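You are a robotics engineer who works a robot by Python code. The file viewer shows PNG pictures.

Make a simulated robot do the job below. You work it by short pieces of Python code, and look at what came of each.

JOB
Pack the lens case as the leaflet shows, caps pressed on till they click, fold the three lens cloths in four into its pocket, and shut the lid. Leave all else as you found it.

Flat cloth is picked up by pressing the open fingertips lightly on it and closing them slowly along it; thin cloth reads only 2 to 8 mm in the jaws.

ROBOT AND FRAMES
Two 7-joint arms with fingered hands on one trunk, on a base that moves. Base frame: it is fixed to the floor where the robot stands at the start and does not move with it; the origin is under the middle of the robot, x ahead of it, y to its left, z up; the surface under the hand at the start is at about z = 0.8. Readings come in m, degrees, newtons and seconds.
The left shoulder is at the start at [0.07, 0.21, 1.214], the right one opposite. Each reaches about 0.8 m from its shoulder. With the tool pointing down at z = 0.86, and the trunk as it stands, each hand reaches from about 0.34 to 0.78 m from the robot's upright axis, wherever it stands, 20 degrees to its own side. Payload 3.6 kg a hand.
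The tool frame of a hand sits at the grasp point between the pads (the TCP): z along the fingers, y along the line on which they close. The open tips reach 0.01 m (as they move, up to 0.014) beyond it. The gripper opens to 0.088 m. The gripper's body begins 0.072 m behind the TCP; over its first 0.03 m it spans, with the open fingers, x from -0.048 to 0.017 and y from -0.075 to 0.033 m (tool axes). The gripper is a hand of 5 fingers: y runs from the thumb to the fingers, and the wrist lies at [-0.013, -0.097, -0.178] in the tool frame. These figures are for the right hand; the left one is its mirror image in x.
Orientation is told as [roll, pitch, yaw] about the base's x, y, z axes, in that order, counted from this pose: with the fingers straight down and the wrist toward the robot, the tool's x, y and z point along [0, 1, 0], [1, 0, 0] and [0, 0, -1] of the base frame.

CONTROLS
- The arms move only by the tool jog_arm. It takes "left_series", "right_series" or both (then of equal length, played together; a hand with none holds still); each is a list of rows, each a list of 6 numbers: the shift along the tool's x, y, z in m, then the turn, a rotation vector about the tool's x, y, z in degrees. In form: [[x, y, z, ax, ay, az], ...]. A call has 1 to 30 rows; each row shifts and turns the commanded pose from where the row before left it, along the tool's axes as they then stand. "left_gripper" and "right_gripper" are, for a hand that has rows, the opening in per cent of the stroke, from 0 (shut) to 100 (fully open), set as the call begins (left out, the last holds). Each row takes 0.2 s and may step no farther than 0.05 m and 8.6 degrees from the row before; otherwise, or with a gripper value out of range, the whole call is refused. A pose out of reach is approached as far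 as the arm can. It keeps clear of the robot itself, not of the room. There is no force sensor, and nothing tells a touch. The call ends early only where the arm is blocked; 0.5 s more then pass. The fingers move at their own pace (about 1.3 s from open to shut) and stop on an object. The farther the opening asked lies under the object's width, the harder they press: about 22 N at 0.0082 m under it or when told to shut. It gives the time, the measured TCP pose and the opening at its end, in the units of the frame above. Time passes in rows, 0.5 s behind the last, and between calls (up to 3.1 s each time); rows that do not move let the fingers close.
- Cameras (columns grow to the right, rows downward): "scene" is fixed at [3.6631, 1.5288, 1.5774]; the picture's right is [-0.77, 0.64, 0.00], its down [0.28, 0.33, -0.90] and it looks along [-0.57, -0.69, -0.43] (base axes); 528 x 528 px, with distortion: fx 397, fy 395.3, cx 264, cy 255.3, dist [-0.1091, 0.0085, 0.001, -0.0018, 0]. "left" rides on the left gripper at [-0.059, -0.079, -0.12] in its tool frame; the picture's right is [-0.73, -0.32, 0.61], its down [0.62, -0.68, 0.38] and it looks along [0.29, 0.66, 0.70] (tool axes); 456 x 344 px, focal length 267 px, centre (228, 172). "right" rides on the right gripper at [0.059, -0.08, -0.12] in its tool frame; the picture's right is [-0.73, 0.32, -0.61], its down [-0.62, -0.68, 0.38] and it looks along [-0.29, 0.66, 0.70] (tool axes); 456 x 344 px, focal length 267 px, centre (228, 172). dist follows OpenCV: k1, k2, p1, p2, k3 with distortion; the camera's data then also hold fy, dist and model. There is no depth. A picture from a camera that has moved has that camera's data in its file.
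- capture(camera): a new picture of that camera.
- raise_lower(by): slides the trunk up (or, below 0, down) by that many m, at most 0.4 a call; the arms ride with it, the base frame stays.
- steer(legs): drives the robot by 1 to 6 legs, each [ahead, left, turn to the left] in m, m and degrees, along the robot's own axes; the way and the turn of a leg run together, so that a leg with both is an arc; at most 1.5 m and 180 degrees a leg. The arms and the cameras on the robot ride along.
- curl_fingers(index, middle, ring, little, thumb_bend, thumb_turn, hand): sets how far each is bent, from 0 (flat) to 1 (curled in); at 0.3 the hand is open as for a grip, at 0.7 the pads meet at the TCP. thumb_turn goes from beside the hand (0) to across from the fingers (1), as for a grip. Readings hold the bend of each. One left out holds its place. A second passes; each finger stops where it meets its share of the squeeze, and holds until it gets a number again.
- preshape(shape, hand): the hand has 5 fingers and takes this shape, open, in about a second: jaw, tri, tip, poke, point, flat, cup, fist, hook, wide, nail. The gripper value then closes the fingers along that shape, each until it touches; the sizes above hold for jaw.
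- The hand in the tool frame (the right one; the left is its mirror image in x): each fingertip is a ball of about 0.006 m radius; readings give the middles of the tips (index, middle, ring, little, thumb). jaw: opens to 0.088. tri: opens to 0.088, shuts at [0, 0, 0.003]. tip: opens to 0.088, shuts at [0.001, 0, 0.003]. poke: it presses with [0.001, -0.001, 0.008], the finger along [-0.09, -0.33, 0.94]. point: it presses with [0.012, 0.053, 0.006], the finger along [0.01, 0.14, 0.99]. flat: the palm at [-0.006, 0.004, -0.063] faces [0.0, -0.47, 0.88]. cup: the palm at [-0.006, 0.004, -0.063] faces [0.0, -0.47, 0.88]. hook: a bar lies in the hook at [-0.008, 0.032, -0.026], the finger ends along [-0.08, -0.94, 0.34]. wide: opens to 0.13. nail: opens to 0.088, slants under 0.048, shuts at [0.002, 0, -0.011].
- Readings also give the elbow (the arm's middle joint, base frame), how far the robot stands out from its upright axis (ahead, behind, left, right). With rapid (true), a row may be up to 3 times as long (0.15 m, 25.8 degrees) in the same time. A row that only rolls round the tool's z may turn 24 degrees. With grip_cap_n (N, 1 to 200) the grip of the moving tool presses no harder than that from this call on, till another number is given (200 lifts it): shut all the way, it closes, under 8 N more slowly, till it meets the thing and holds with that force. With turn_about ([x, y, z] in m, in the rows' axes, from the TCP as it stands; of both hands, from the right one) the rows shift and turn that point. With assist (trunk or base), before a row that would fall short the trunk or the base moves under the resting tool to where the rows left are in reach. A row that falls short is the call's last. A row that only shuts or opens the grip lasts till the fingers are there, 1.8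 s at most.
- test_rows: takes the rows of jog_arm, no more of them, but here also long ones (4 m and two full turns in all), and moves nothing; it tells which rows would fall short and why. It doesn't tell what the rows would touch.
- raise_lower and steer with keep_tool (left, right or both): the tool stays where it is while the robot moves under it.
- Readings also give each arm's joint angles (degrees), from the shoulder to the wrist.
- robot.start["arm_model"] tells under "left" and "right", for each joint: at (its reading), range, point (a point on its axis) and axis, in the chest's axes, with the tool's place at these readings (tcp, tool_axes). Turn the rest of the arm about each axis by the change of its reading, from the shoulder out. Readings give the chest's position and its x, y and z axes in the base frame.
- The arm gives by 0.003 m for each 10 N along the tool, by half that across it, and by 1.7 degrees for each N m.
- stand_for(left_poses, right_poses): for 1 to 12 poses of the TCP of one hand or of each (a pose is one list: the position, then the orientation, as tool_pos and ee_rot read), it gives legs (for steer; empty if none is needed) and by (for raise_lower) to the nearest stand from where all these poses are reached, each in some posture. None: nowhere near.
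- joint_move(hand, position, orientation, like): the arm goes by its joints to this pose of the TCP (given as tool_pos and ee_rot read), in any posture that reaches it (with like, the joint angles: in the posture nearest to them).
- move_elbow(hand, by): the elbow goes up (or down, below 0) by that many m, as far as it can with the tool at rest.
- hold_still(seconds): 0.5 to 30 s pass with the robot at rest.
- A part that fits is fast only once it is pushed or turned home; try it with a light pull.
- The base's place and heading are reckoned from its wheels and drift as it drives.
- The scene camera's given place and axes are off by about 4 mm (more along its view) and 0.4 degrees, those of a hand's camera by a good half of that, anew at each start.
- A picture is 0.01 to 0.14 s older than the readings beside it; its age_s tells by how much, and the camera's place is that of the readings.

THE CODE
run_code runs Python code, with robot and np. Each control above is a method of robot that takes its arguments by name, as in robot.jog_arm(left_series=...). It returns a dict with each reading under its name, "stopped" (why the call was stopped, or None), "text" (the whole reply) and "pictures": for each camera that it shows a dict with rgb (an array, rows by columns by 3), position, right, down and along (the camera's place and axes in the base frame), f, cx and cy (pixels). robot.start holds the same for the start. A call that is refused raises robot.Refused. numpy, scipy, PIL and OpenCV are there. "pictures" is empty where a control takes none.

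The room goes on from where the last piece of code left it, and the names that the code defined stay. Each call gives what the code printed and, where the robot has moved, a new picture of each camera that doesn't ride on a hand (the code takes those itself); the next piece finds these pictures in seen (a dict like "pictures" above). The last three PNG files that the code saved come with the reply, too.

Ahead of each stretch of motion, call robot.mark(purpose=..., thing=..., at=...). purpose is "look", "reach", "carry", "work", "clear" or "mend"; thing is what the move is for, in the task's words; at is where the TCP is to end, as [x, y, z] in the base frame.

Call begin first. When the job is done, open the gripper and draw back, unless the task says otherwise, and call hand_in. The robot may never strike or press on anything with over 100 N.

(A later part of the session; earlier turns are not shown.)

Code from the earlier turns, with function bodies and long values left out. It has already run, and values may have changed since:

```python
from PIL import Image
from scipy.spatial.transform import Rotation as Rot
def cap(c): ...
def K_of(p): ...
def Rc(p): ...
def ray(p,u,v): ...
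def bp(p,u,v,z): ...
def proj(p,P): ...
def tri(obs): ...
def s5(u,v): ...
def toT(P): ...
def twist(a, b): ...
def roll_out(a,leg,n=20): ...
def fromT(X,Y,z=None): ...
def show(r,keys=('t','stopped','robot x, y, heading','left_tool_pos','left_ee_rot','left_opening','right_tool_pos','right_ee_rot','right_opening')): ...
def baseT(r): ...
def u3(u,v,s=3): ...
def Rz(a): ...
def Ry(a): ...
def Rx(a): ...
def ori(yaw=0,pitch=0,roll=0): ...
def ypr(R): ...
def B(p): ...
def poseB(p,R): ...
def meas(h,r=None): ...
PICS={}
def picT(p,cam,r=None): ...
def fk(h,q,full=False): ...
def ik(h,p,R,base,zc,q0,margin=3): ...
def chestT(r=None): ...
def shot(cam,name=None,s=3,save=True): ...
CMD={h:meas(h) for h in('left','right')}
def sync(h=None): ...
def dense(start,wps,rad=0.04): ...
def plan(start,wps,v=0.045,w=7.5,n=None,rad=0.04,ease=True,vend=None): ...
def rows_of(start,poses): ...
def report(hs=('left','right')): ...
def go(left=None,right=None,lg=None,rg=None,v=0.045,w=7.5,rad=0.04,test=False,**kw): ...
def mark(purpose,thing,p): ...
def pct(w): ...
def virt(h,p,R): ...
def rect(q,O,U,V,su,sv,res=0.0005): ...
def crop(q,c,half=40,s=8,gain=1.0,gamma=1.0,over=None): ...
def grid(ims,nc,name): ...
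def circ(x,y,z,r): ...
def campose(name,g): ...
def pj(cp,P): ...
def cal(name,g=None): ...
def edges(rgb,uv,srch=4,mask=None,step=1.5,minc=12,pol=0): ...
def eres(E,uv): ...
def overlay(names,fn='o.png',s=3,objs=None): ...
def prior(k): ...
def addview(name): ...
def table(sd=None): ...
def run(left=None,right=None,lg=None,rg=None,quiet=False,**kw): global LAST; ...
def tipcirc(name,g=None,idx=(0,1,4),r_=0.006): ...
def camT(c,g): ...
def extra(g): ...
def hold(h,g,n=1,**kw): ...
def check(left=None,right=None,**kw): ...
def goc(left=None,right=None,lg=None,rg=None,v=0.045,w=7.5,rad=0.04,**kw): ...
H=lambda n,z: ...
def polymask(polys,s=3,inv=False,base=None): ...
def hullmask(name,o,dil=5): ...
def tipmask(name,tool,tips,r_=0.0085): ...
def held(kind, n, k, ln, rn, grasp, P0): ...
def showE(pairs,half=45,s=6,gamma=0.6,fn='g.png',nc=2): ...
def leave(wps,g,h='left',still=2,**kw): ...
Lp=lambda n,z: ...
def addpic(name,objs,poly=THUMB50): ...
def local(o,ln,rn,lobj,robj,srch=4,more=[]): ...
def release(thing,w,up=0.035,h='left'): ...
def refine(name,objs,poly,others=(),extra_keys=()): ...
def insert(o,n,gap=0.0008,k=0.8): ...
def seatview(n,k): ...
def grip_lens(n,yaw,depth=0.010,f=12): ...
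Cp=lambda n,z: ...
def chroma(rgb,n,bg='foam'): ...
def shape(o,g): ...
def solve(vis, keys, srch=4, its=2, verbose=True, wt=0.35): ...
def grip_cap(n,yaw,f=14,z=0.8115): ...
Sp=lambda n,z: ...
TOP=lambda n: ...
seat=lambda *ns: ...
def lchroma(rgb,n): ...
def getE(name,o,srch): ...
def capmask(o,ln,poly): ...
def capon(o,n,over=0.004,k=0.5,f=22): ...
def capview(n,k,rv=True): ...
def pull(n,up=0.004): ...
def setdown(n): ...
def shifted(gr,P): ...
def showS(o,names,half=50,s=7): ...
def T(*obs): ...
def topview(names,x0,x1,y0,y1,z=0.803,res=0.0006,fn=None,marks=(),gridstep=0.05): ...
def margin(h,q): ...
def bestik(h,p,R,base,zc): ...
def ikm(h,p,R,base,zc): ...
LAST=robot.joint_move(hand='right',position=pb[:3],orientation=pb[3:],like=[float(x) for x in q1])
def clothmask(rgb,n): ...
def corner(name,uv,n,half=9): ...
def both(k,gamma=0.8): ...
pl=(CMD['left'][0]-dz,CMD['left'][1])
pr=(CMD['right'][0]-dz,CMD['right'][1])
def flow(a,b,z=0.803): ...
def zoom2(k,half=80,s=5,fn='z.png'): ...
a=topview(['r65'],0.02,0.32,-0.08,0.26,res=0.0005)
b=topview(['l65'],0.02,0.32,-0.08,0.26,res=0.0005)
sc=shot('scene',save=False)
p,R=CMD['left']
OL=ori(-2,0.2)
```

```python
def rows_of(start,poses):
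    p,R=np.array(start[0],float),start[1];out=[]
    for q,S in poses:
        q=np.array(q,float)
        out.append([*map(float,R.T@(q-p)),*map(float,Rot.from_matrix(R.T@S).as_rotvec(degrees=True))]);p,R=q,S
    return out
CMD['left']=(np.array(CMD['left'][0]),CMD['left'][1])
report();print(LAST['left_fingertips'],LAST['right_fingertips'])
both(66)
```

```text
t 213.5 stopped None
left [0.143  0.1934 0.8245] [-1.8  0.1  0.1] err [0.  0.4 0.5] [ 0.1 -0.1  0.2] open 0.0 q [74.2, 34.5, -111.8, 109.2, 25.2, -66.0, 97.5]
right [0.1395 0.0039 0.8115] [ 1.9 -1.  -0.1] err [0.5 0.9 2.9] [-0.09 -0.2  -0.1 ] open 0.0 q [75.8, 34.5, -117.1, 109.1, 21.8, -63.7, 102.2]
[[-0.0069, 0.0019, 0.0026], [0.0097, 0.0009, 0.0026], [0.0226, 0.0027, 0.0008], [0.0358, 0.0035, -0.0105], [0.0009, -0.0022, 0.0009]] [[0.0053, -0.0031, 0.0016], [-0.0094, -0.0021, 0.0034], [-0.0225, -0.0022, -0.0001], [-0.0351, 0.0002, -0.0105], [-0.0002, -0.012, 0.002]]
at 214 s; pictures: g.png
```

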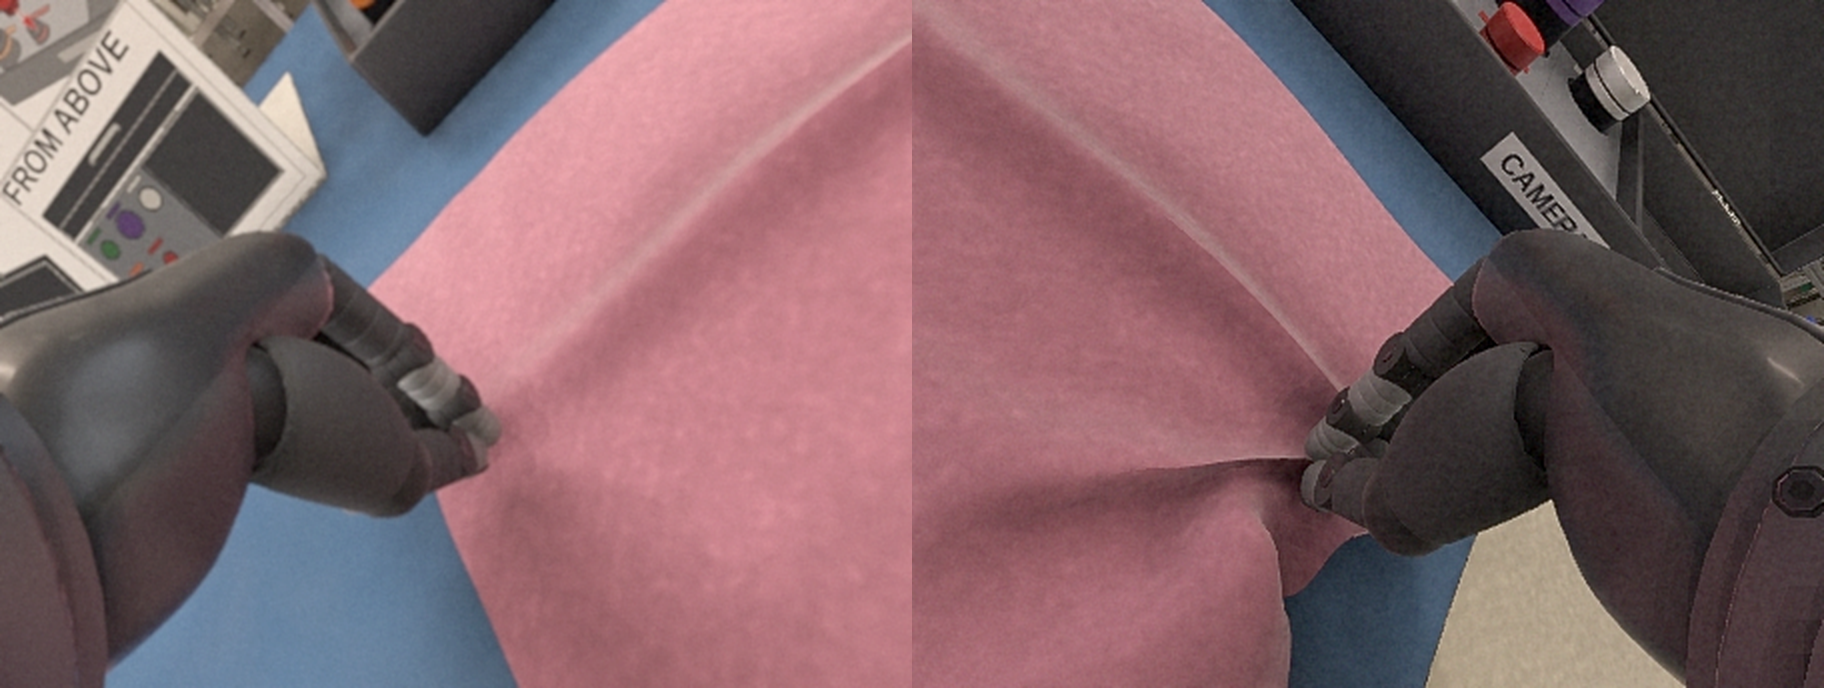

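```python
run(left=[CMD['left']]*3,lg=pct(0.064));print(LAST['left_fingertips'])
sync('left')
go(left=[((0.143,0.193,0.8085),OL)],v=0.007);print(LAST['left_fingertips'])
l67=shot('left','l67',save=False)
run(left=[CMD['left']]*3,lg=0,grip_cap_n=22);print(LAST['left_fingertips'])
both(68);grid([crop(PICS[n],(245,220),80,5,gamma=1.1,gain=1.15) for n in('l67','l68')],2,'z.png')
```

```text
t 215.1 stopped None
left [0.1429 0.1935 0.8243] [-1.8  0.2  0.1] err [-0.1  0.5  0.3] [ 0.1 -0.   0.2] open 0.0638 q [74.1, 34.5, -111.8, 109.2, 25.2, -66.0, 97.5]
[[-0.0051, 0.038, 0.0043], [0.01, 0.0374, 0.003], [0.0227, 0.0392, 0.0001], [0.0358, 0.0377, -0.0114], [0.0, -0.0386, 0.0014]]
t 216.3 stopped None
left [0.1433 0.193  0.8098] [-1.8  0.   0.1] err [0.3 0.  1.3] [ 0.09 -0.2   0.2 ] open 0.0637 q [73.1, 33.4, -113.2, 107.0, 23.5, -64.5, 98.9]
[[-0.0051, 0.038, 0.0043], [0.01, 0.0374, 0.003], [0.0227, 0.0392, 0.0001], [0.0358, 0.0377, -0.0114], [0.0, -0.0386, 0.0014]]
t 217.5 stopped None
left [0.1433 0.193  0.81  ] [-1.8  0.   0.1] err [0.3 0.  1.5] [ 0.09 -0.2   0.2 ] open 0.0452 q [73.1, 33.4, -113.2, 107.0, 23.4, -64.6, 99.0]
[[-0.0051, 0.0305, 0.0036], [0.0104, 0.0289, 0.003], [0.0226, 0.0218, 0.0004], [0.0344, 0.0273, -0.0107], [-0.0004, -0.0276, 0.0017]]
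at 218 s; pictures: scene, g.png, z.png
```

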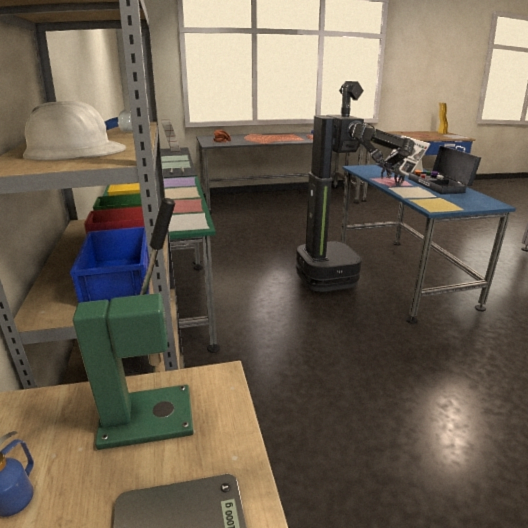

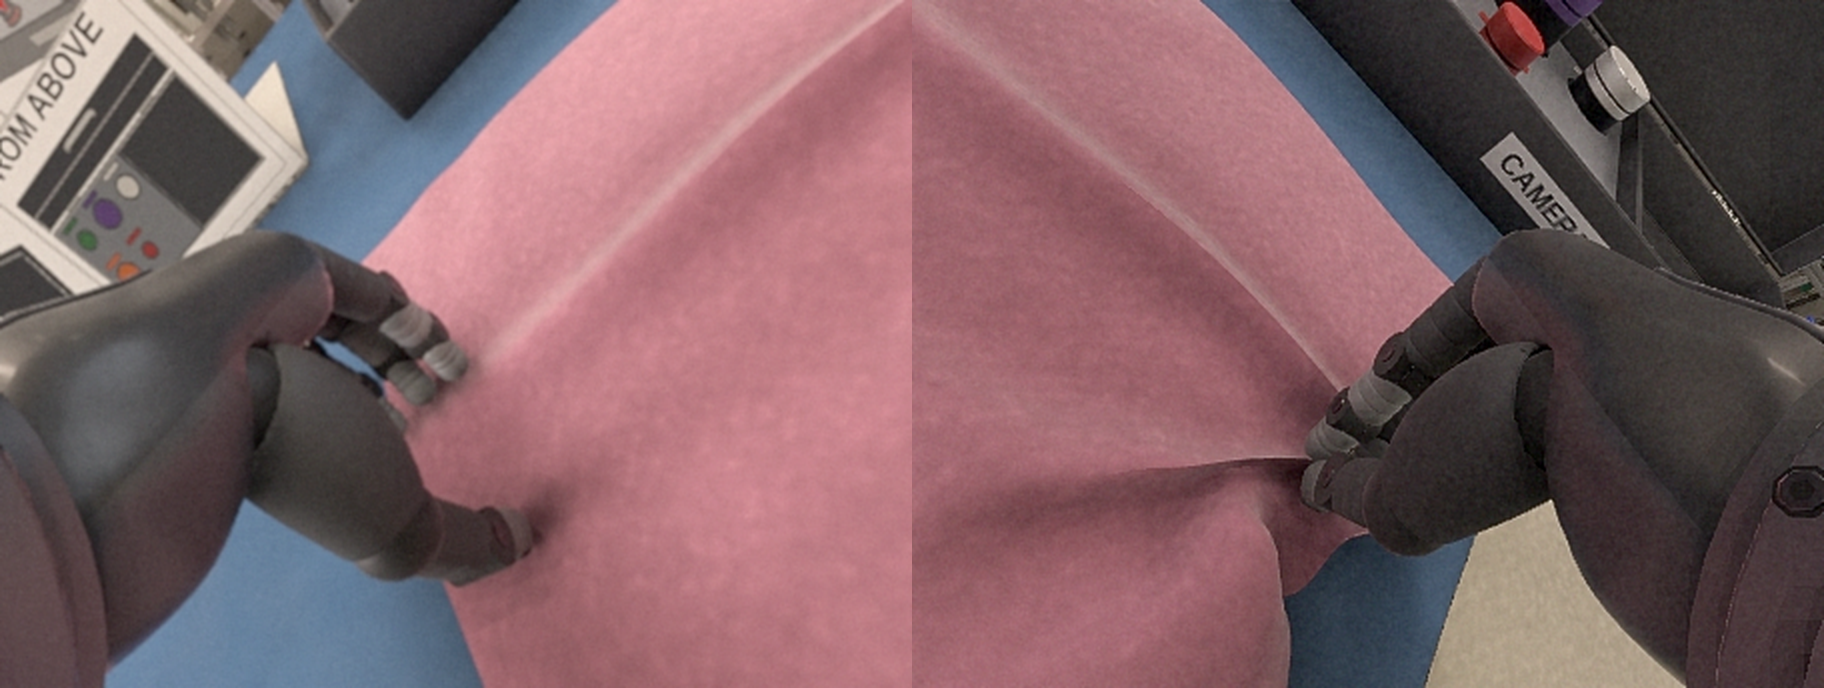

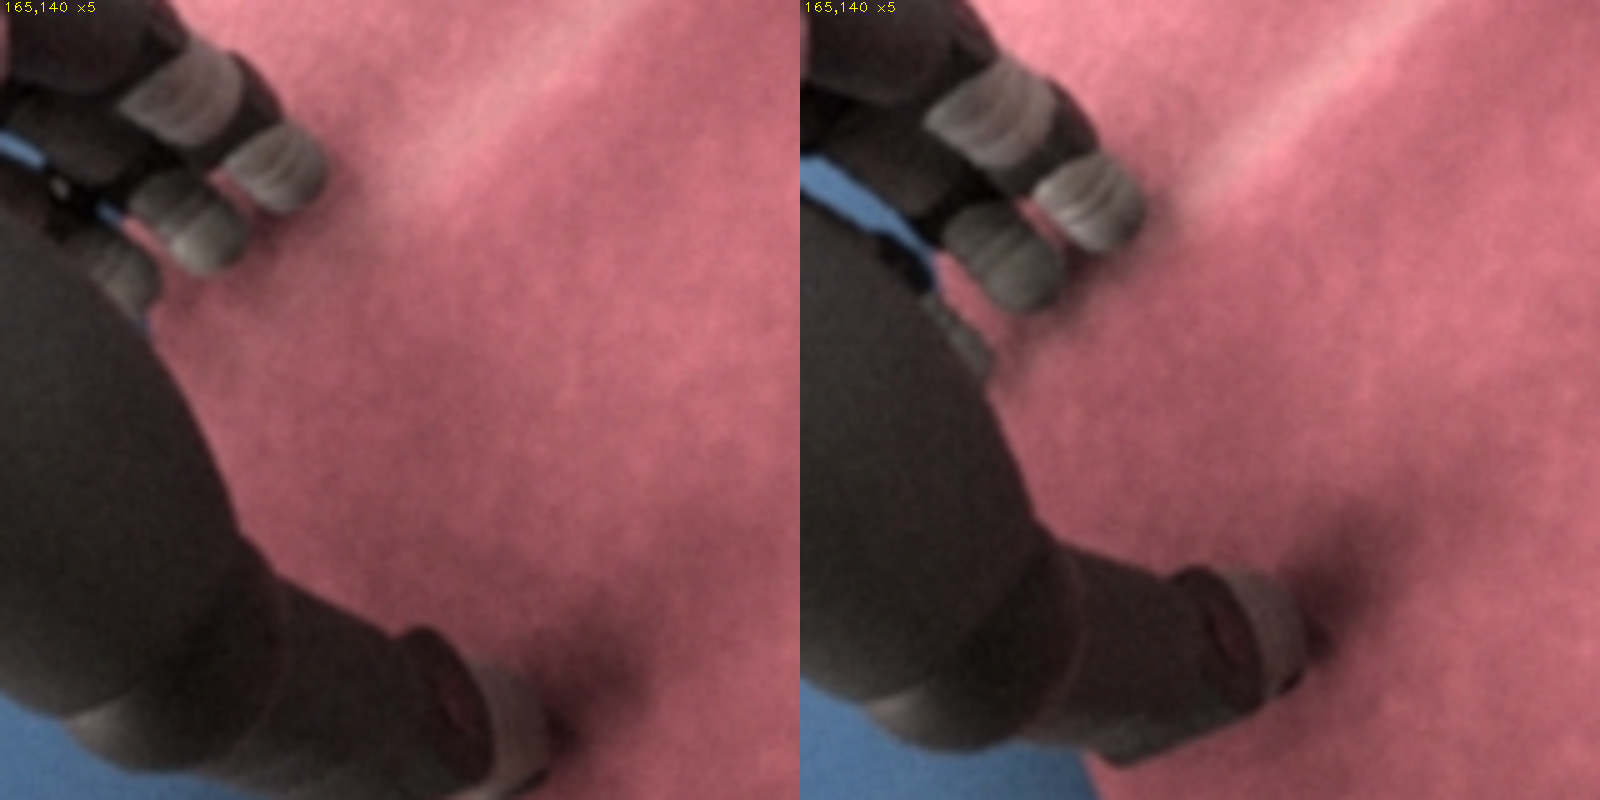

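```python
LAST=robot.hold_still(seconds=0.5);report();print(LAST['left_fingertips'],LAST['right_fingertips'])
both(69);zoom2(69)
```

```text
t 218.0 stopped None
left [0.1432 0.1929 0.8102] [-1.8  0.   0.1] err [ 0.2 -0.1  1.7] [ 0.09 -0.2   0.2 ] open 0.0371 q [73.1, 33.4, -113.2, 107.0, 23.5, -64.5, 98.9]
right [0.1394 0.0038 0.8115] [ 1.9 -1.  -0.1] err [0.4 0.8 2.9] [-0.09 -0.2  -0.1 ] open 0.0 q [75.7, 34.4, -117.1, 109.0, 21.8, -63.6, 102.3]
[[-0.0049, 0.0278, 0.0032], [0.0085, 0.0207, 0.0034], [0.0233, 0.0131, -0.0001], [0.0364, 0.0185, -0.0098], [0.0003, -0.0251, 0.0028]] [[0.0053, -0.0031, 0.0016], [-0.0094, -0.0021, 0.0034], [-0.0225, -0.0022, -0.0001], [-0.0351, 0.0002, -0.0105], [-0.0002, -0.012, 0.002]]
at 218 s; pictures: scene, g.png, z.png
```

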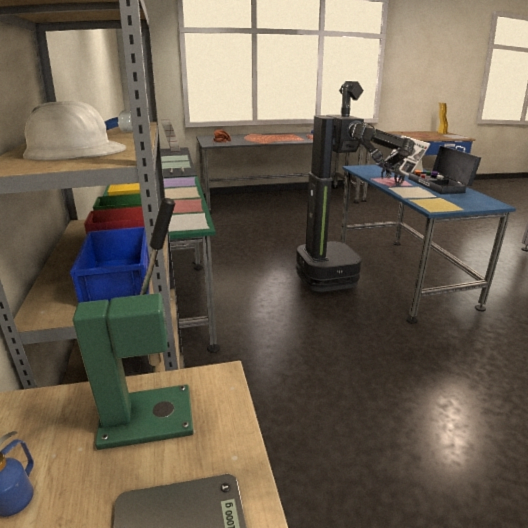

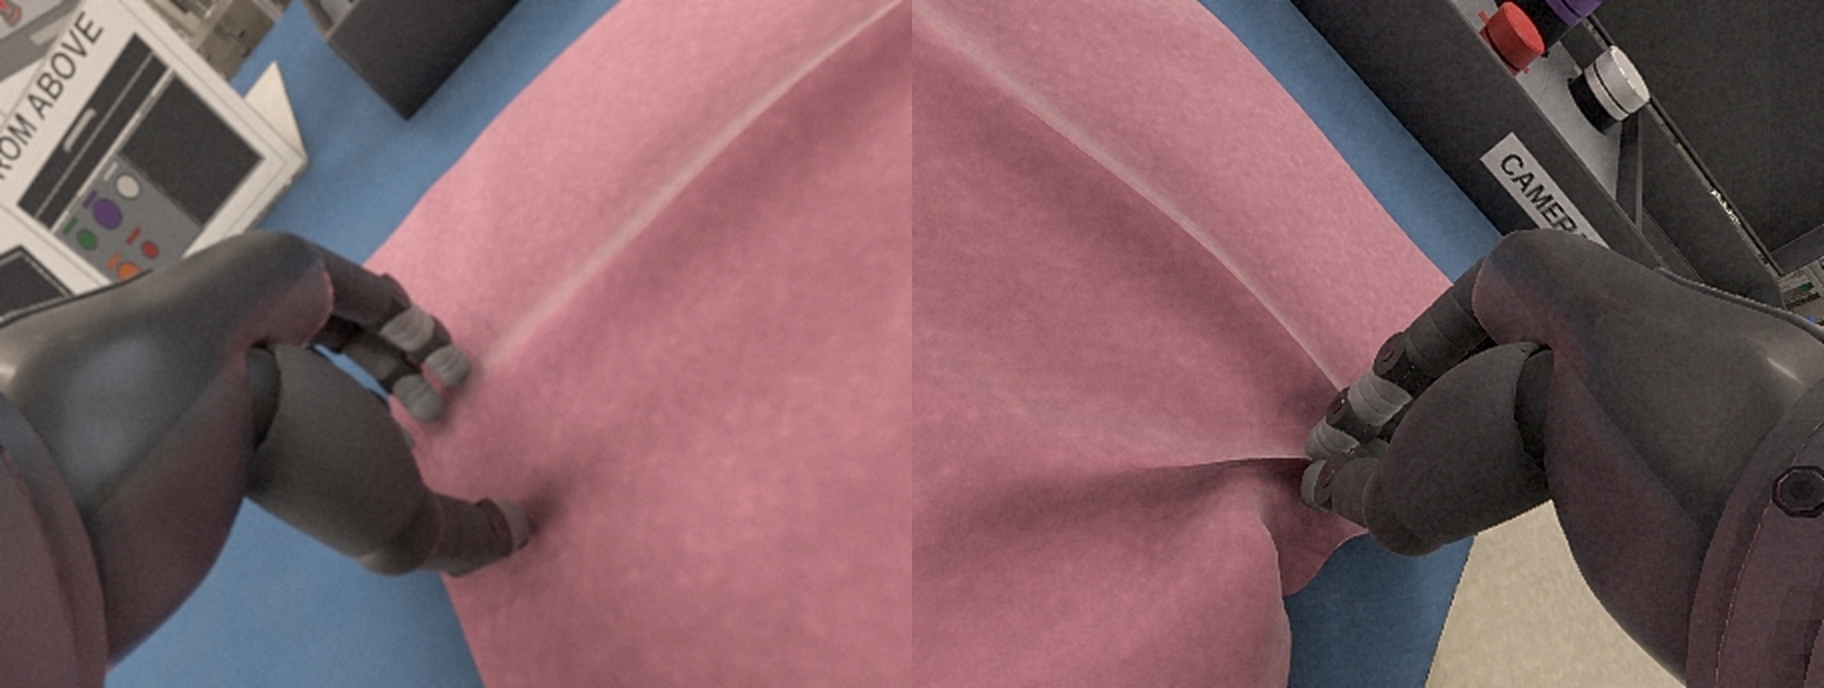

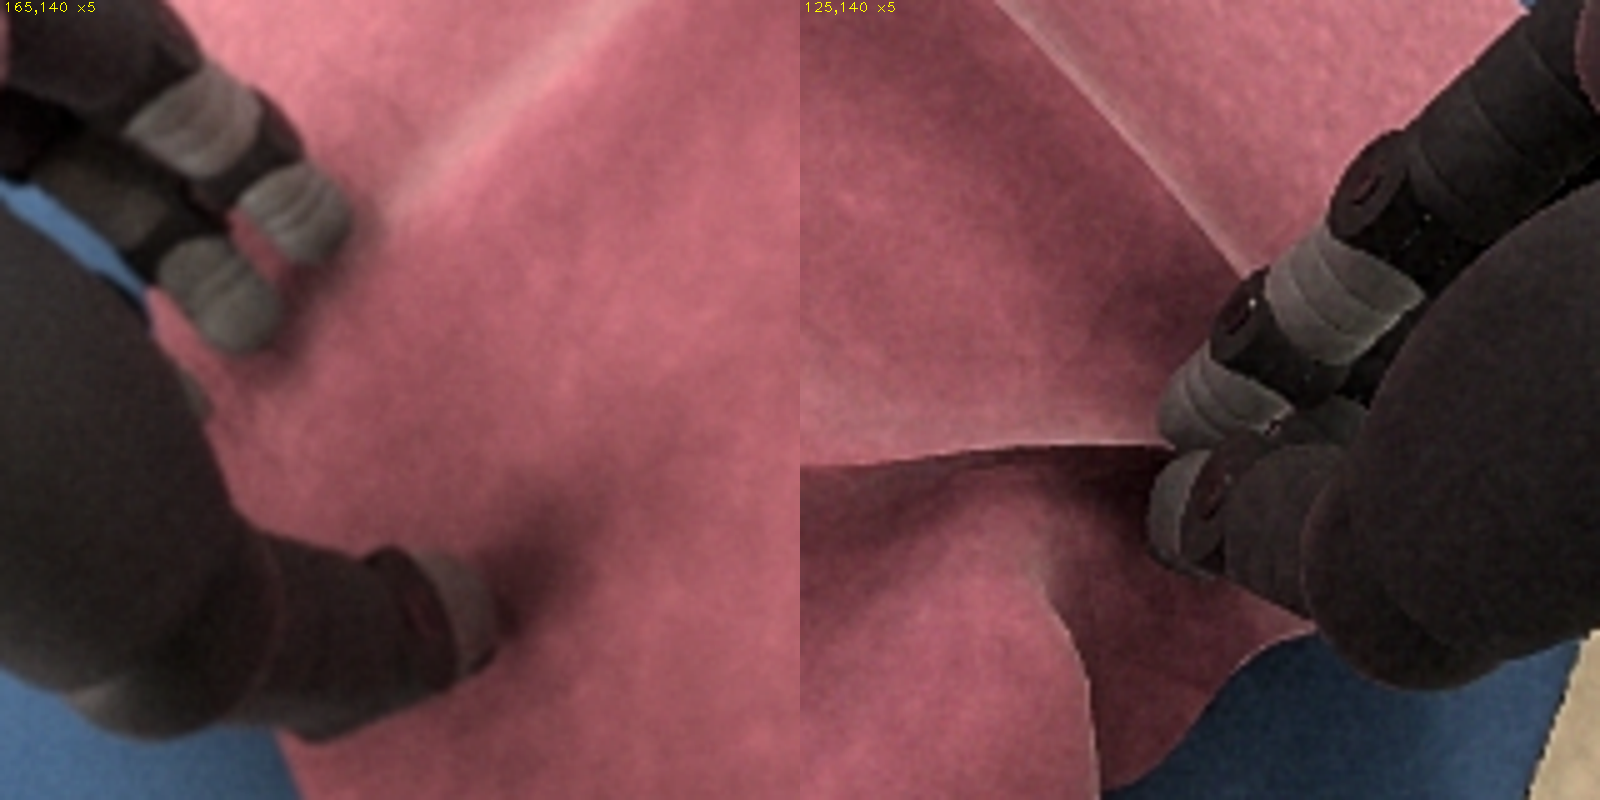

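```python
for i in range(3):
    LAST=robot.hold_still(seconds=0.6);print(LAST['t'],LAST['left_opening'],LAST['left_fingertips'],LAST['left_tool_pos'][2])
    shot('left',f'l70_{i}',save=False)
    if LAST['left_opening']<0.002: break
both(70);grid([crop(PICS[f'l70_{j}'],(245,220),80,4,gamma=1.1,gain=1.15) for j in range(i+1)],3,'z.png')
```

```text
218.6 0.0205 [[-0.005, 0.0167, 0.0025], [0.0097, 0.0211, 0.0047], [0.0228, 0.0034, 0.0007], [0.0363, 0.0096, -0.01], [-0.0006, -0.0172, 0.0033]] 0.8106
219.4 0.0032 [[-0.0052, 0.0036, 0.0031], [0.0088, 0.0188, 0.0045], [0.0229, -0.0025, -0.0005], [0.0351, 0.0003, -0.0107], [0.0003, -0.0103, 0.0039]] 0.811
220.1 0.0018 [[-0.0046, -0.0039, 0.0003], [0.0092, 0.0131, 0.0017], [0.0229, 0.0041, 0.0001], [0.0363, 0.0058, -0.0098], [0.0032, 0.008, -0.0032]] 0.8085
at 220 s; pictures: scene, g.png, z.png
```

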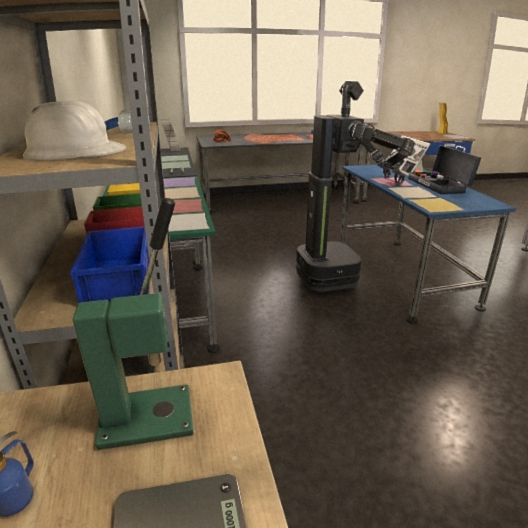

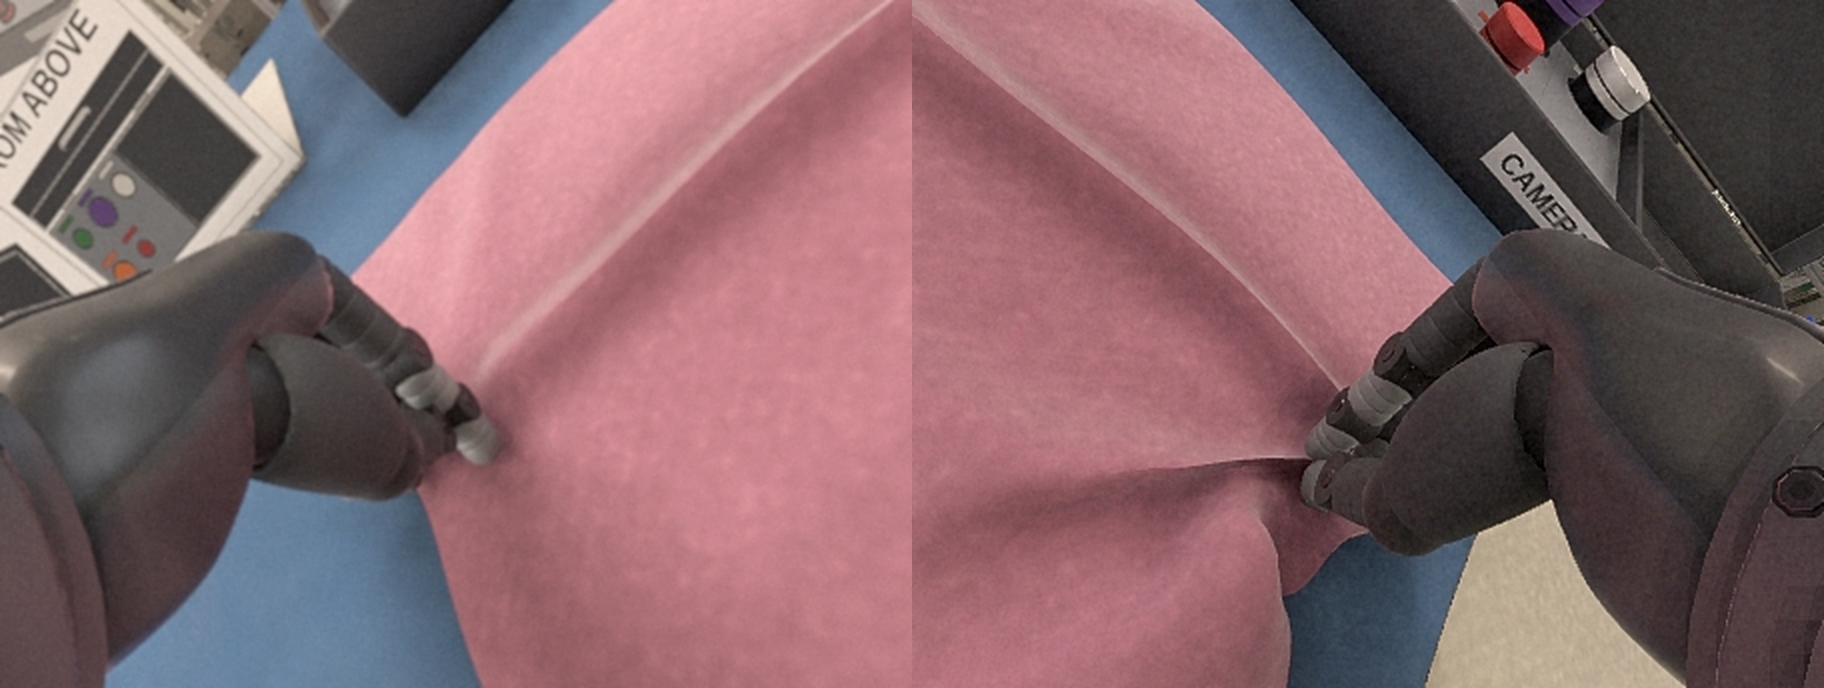

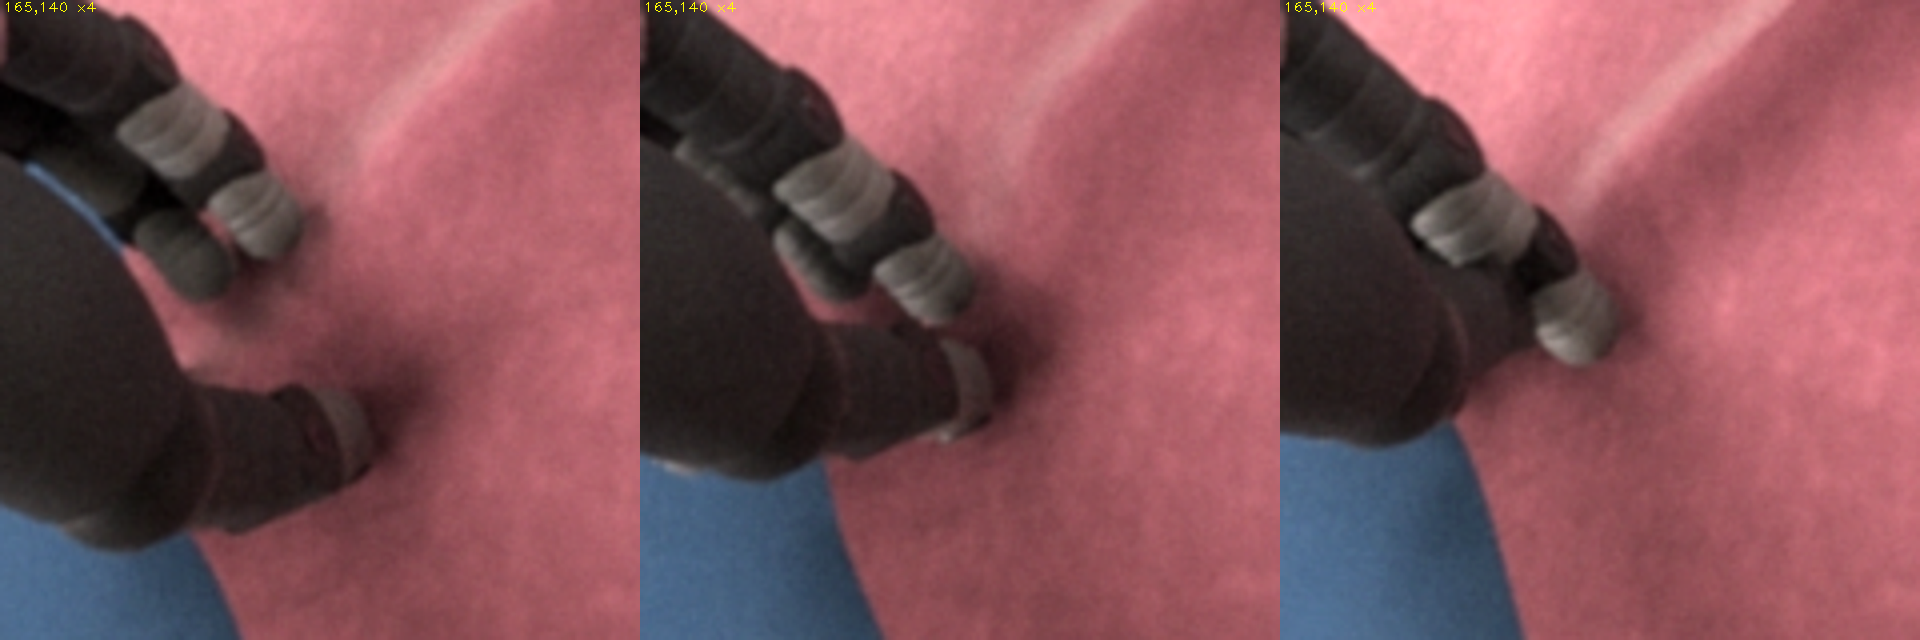

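```python
mark('work','pink lens cloth',(0.14,0.1,0.835))
go(left=[((0.143,0.193,0.832),CMD['left'][1])],right=[((0.139,0.003,0.832),CMD['right'][1])],v=0.008)
print(LAST['left_fingertips'],LAST['right_fingertips'])
both(71);zoom2(71)
```

```text
t 221.8 stopped None
left [0.1434 0.1931 0.8314] [-1.8  0.2  0.2] err [ 0.4  0.1 -0.6] [ 0.2  -0.01  0.2 ] open 0.0017 q [75.2, 34.7, -111.8, 110.2, 26.0, -66.6, 97.5]
right [0.1398 0.0028 0.832 ] [ 1.8 -1.  -0.1] err [ 0.8 -0.2  0. ] [-0.09 -0.2  -0.2 ] open 0.0 q [77.8, 35.9, -115.9, 112.2, 24.0, -65.4, 100.8]
[[-0.0046, -0.0039, 0.0003], [0.0091, 0.0143, 0.0016], [0.0229, 0.0041, 0.0001], [0.0363, 0.0058, -0.0098], [0.0024, 0.0085, -0.0033]] [[0.0036, -0.0039, 0.0004], [-0.0082, 0.001, 0.0018], [-0.0233, 0.0019, -0.0001], [-0.035, 0.0026, -0.0102], [-0.0017, -0.0009, -0.0014]]
at 222 s; pictures: scene, g.png, z.png
```

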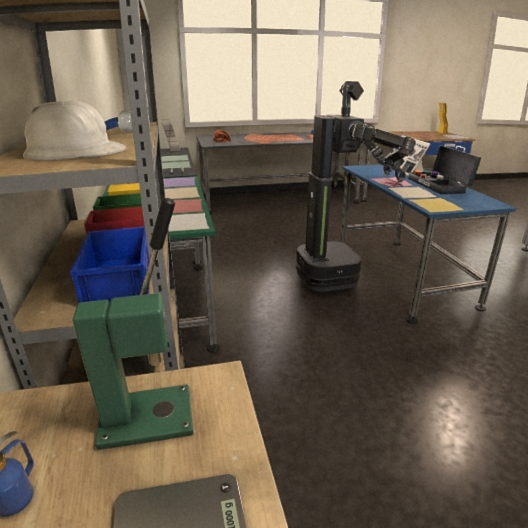

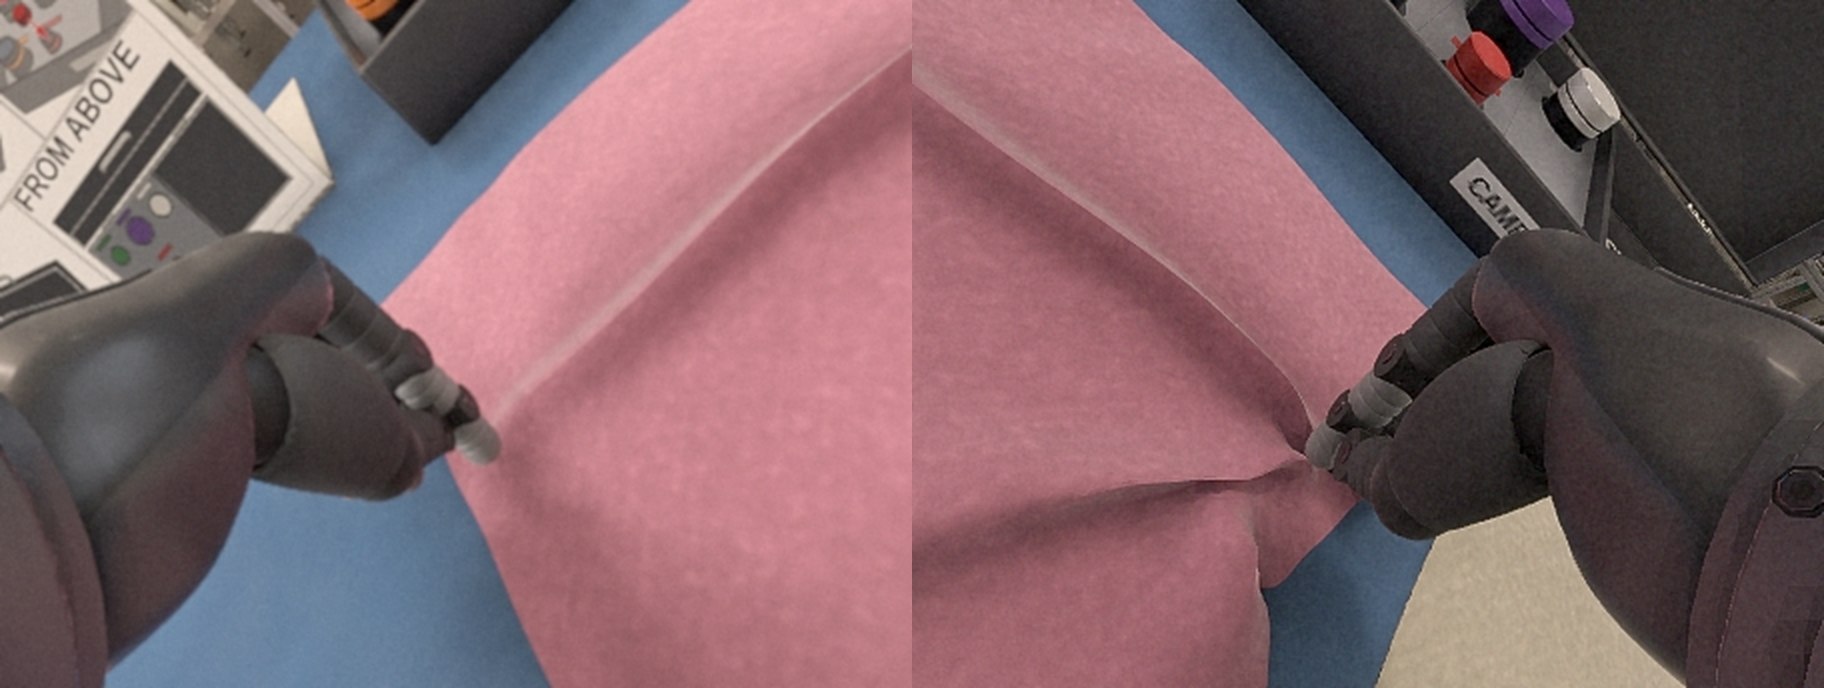

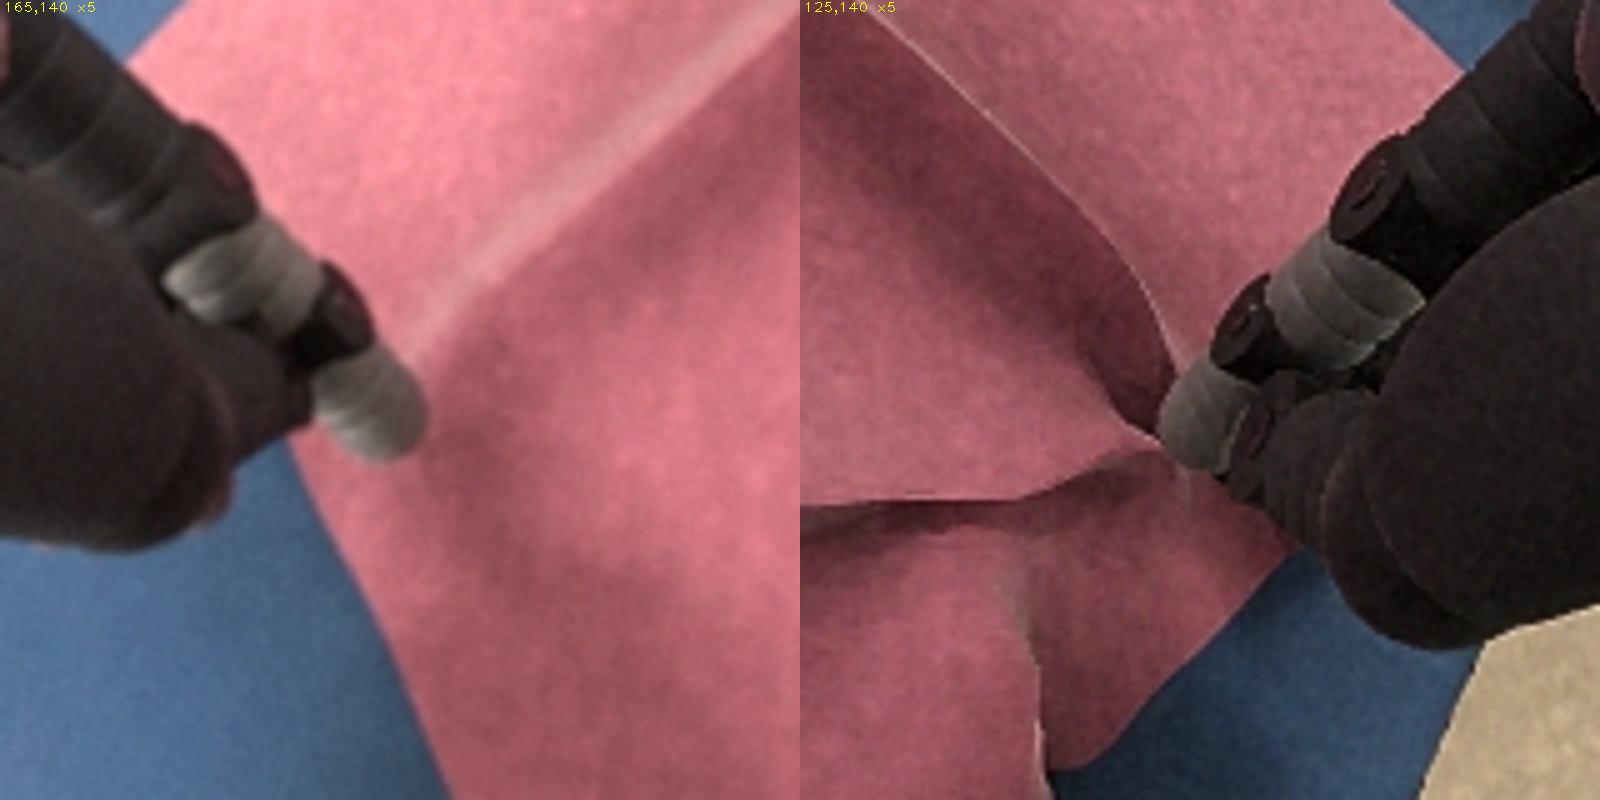

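```python
ims=[topview([n],0.05,0.27,-0.06,0.12,res=0.0003) for n in('r70','r71')]
grid(ims,2,'top.png')
ims=[topview([n],0.05,0.29,0.08,0.26,res=0.0004) for n in('l63','l65','l67','l70')]
grid(ims,4,'top2.png')
```

```text
at 222 s; pictures: top.png, top2.png
```

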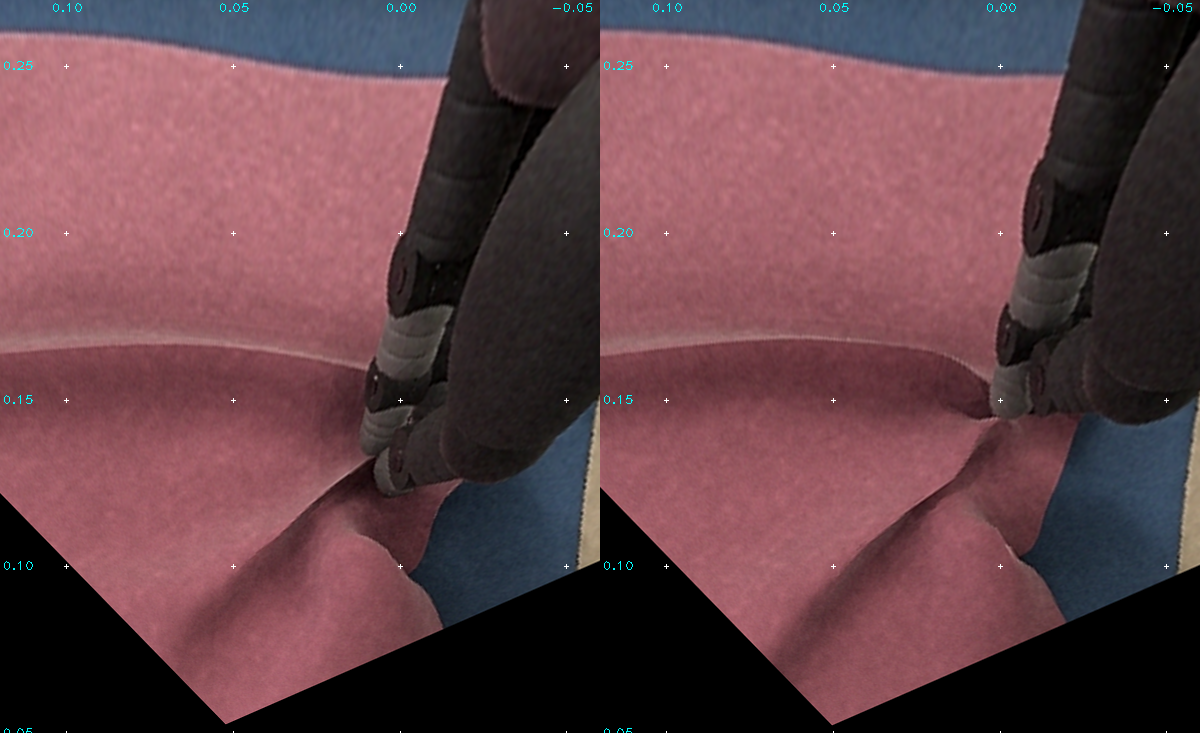

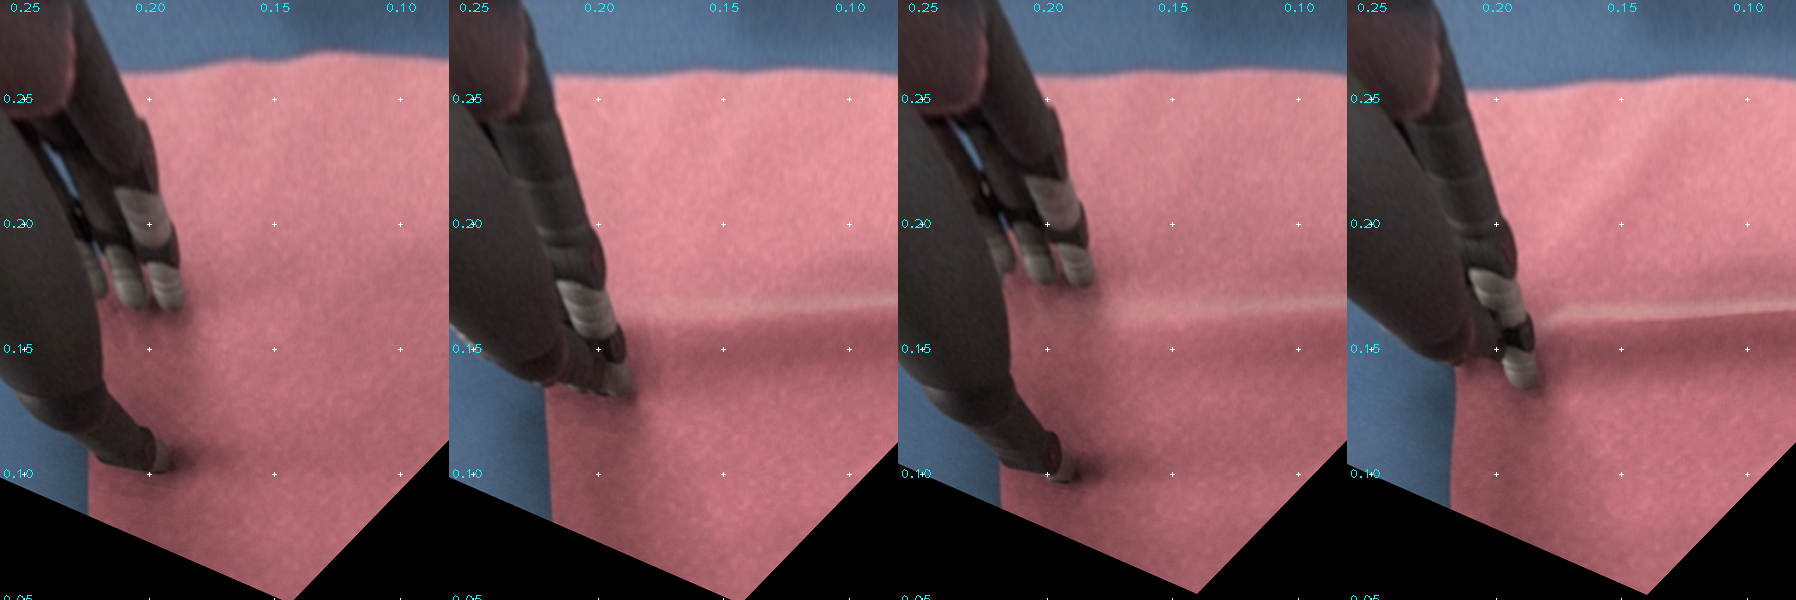

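```python
mark('mend','pink lens cloth',(0.143,0.197,0.81))
OL=ori(-2,-0.5)
run(left=[((0.143,0.197,0.83),OL)]*3,lg=pct(0.052));print(LAST['left_fingertips'])
sync('left')
go(left=[((0.143,0.197,0.8055),OL)],v=0.008);print(LAST['left_fingertips'])
shot('left','l72_0',save=False)
run(left=[CMD['left']]*3,lg=0,grip_cap_n=200);print(LAST['left_fingertips']);shot('left','l72_1',save=False)
names=['l72_0','l72_1']
for i in range(4):
    if LAST['left_opening']<0.002: break
    LAST=robot.hold_still(seconds=0.6);print(LAST['t'],LAST['left_opening'],LAST['left_fingertips'],LAST['left_tool_pos'][2])
    shot('left',f'l72_{i+2}',save=False);names.append(f'l72_{i+2}')
grid([crop(PICS[n],(245,220),75,4,gamma=1.1,gain=1.15) for n in names],3,'z.png')
```

```text
t 223.0 stopped None
left [0.1433 0.1969 0.8294] [-1.9 -0.4  0. ] err [ 0.3 -0.1 -0.6] [0.  0.1 0.1] open 0.0506 q [74.8, 35.5, -112.0, 110.5, 24.7, -66.1, 97.7]
[[-0.0053, 0.0318, 0.0026], [0.0093, 0.0326, 0.0029], [0.0222, 0.0325, -0.0006], [0.035, 0.0339, -0.0105], [0.0, -0.0334, 0.002]]
t 224.5 stopped None
left [0.1437 0.1967 0.8097] [-1.9 -0.3  0. ] err [ 0.7 -0.3  4.2] [0.01 0.2  0.1 ] open 0.051 q [72.7, 34.3, -112.9, 107.4, 22.6, -64.2, 98.7]
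[[-0.0053, 0.0318, 0.0026], [0.0093, 0.0326, 0.0029], [0.0222, 0.0325, -0.0006], [0.035, 0.0339, -0.0105], [0.0, -0.0334, 0.002]]
t 225.8 stopped None
left [0.1446 0.1963 0.8101] [-1.9 -0.7 -0.1] err [ 1.6 -0.7  4.6] [-0.11 -0.2   0.1 ] open 0.0452 q [72.7, 34.3, -113.0, 107.4, 22.1, -64.2, 99.0]
[[-0.006, 0.0216, 0.0041], [0.0083, 0.031, 0.0025], [0.0239, 0.0145, -0.0005], [0.0359, 0.0157, -0.01], [0.0018, -0.0339, 0.0014]]
226.4 0.0241 [[-0.0047, 0.0085, 0.0011], [0.0088, 0.0191, 0.0015], [0.0229, 0.0161, -0.0001], [0.0366, 0.018, -0.0096], [-0.0016, -0.0031, -0.0036]] 0.8074
227.1 0.0075 [[-0.0054, 0.0059, 0.0037], [0.0095, 0.0089, 0.0023], [0.0235, 0.0044, 0.0008], [0.036, 0.0058, -0.0112], [-0.0004, -0.0028, -0.0006]] 0.8101
227.9 0.0029 [[-0.0057, 0.0054, 0.0048], [0.0089, 0.0074, 0.002], [0.023, -0.0003, -0.0007], [0.036, 0.0002, -0.0098], [0.0006, -0.0019, -0.0015]] 0.8106
228.5 0.0012 [[-0.0057, 0.0054, 0.0048], [0.0094, 0.0078, 0.0027], [0.0226, -0.0009, 0.0], [0.036, 0.0002, -0.0098], [0.0019, -0.0033, -0.0009]] 0.8106
at 228 s; pictures: scene, z.png
```

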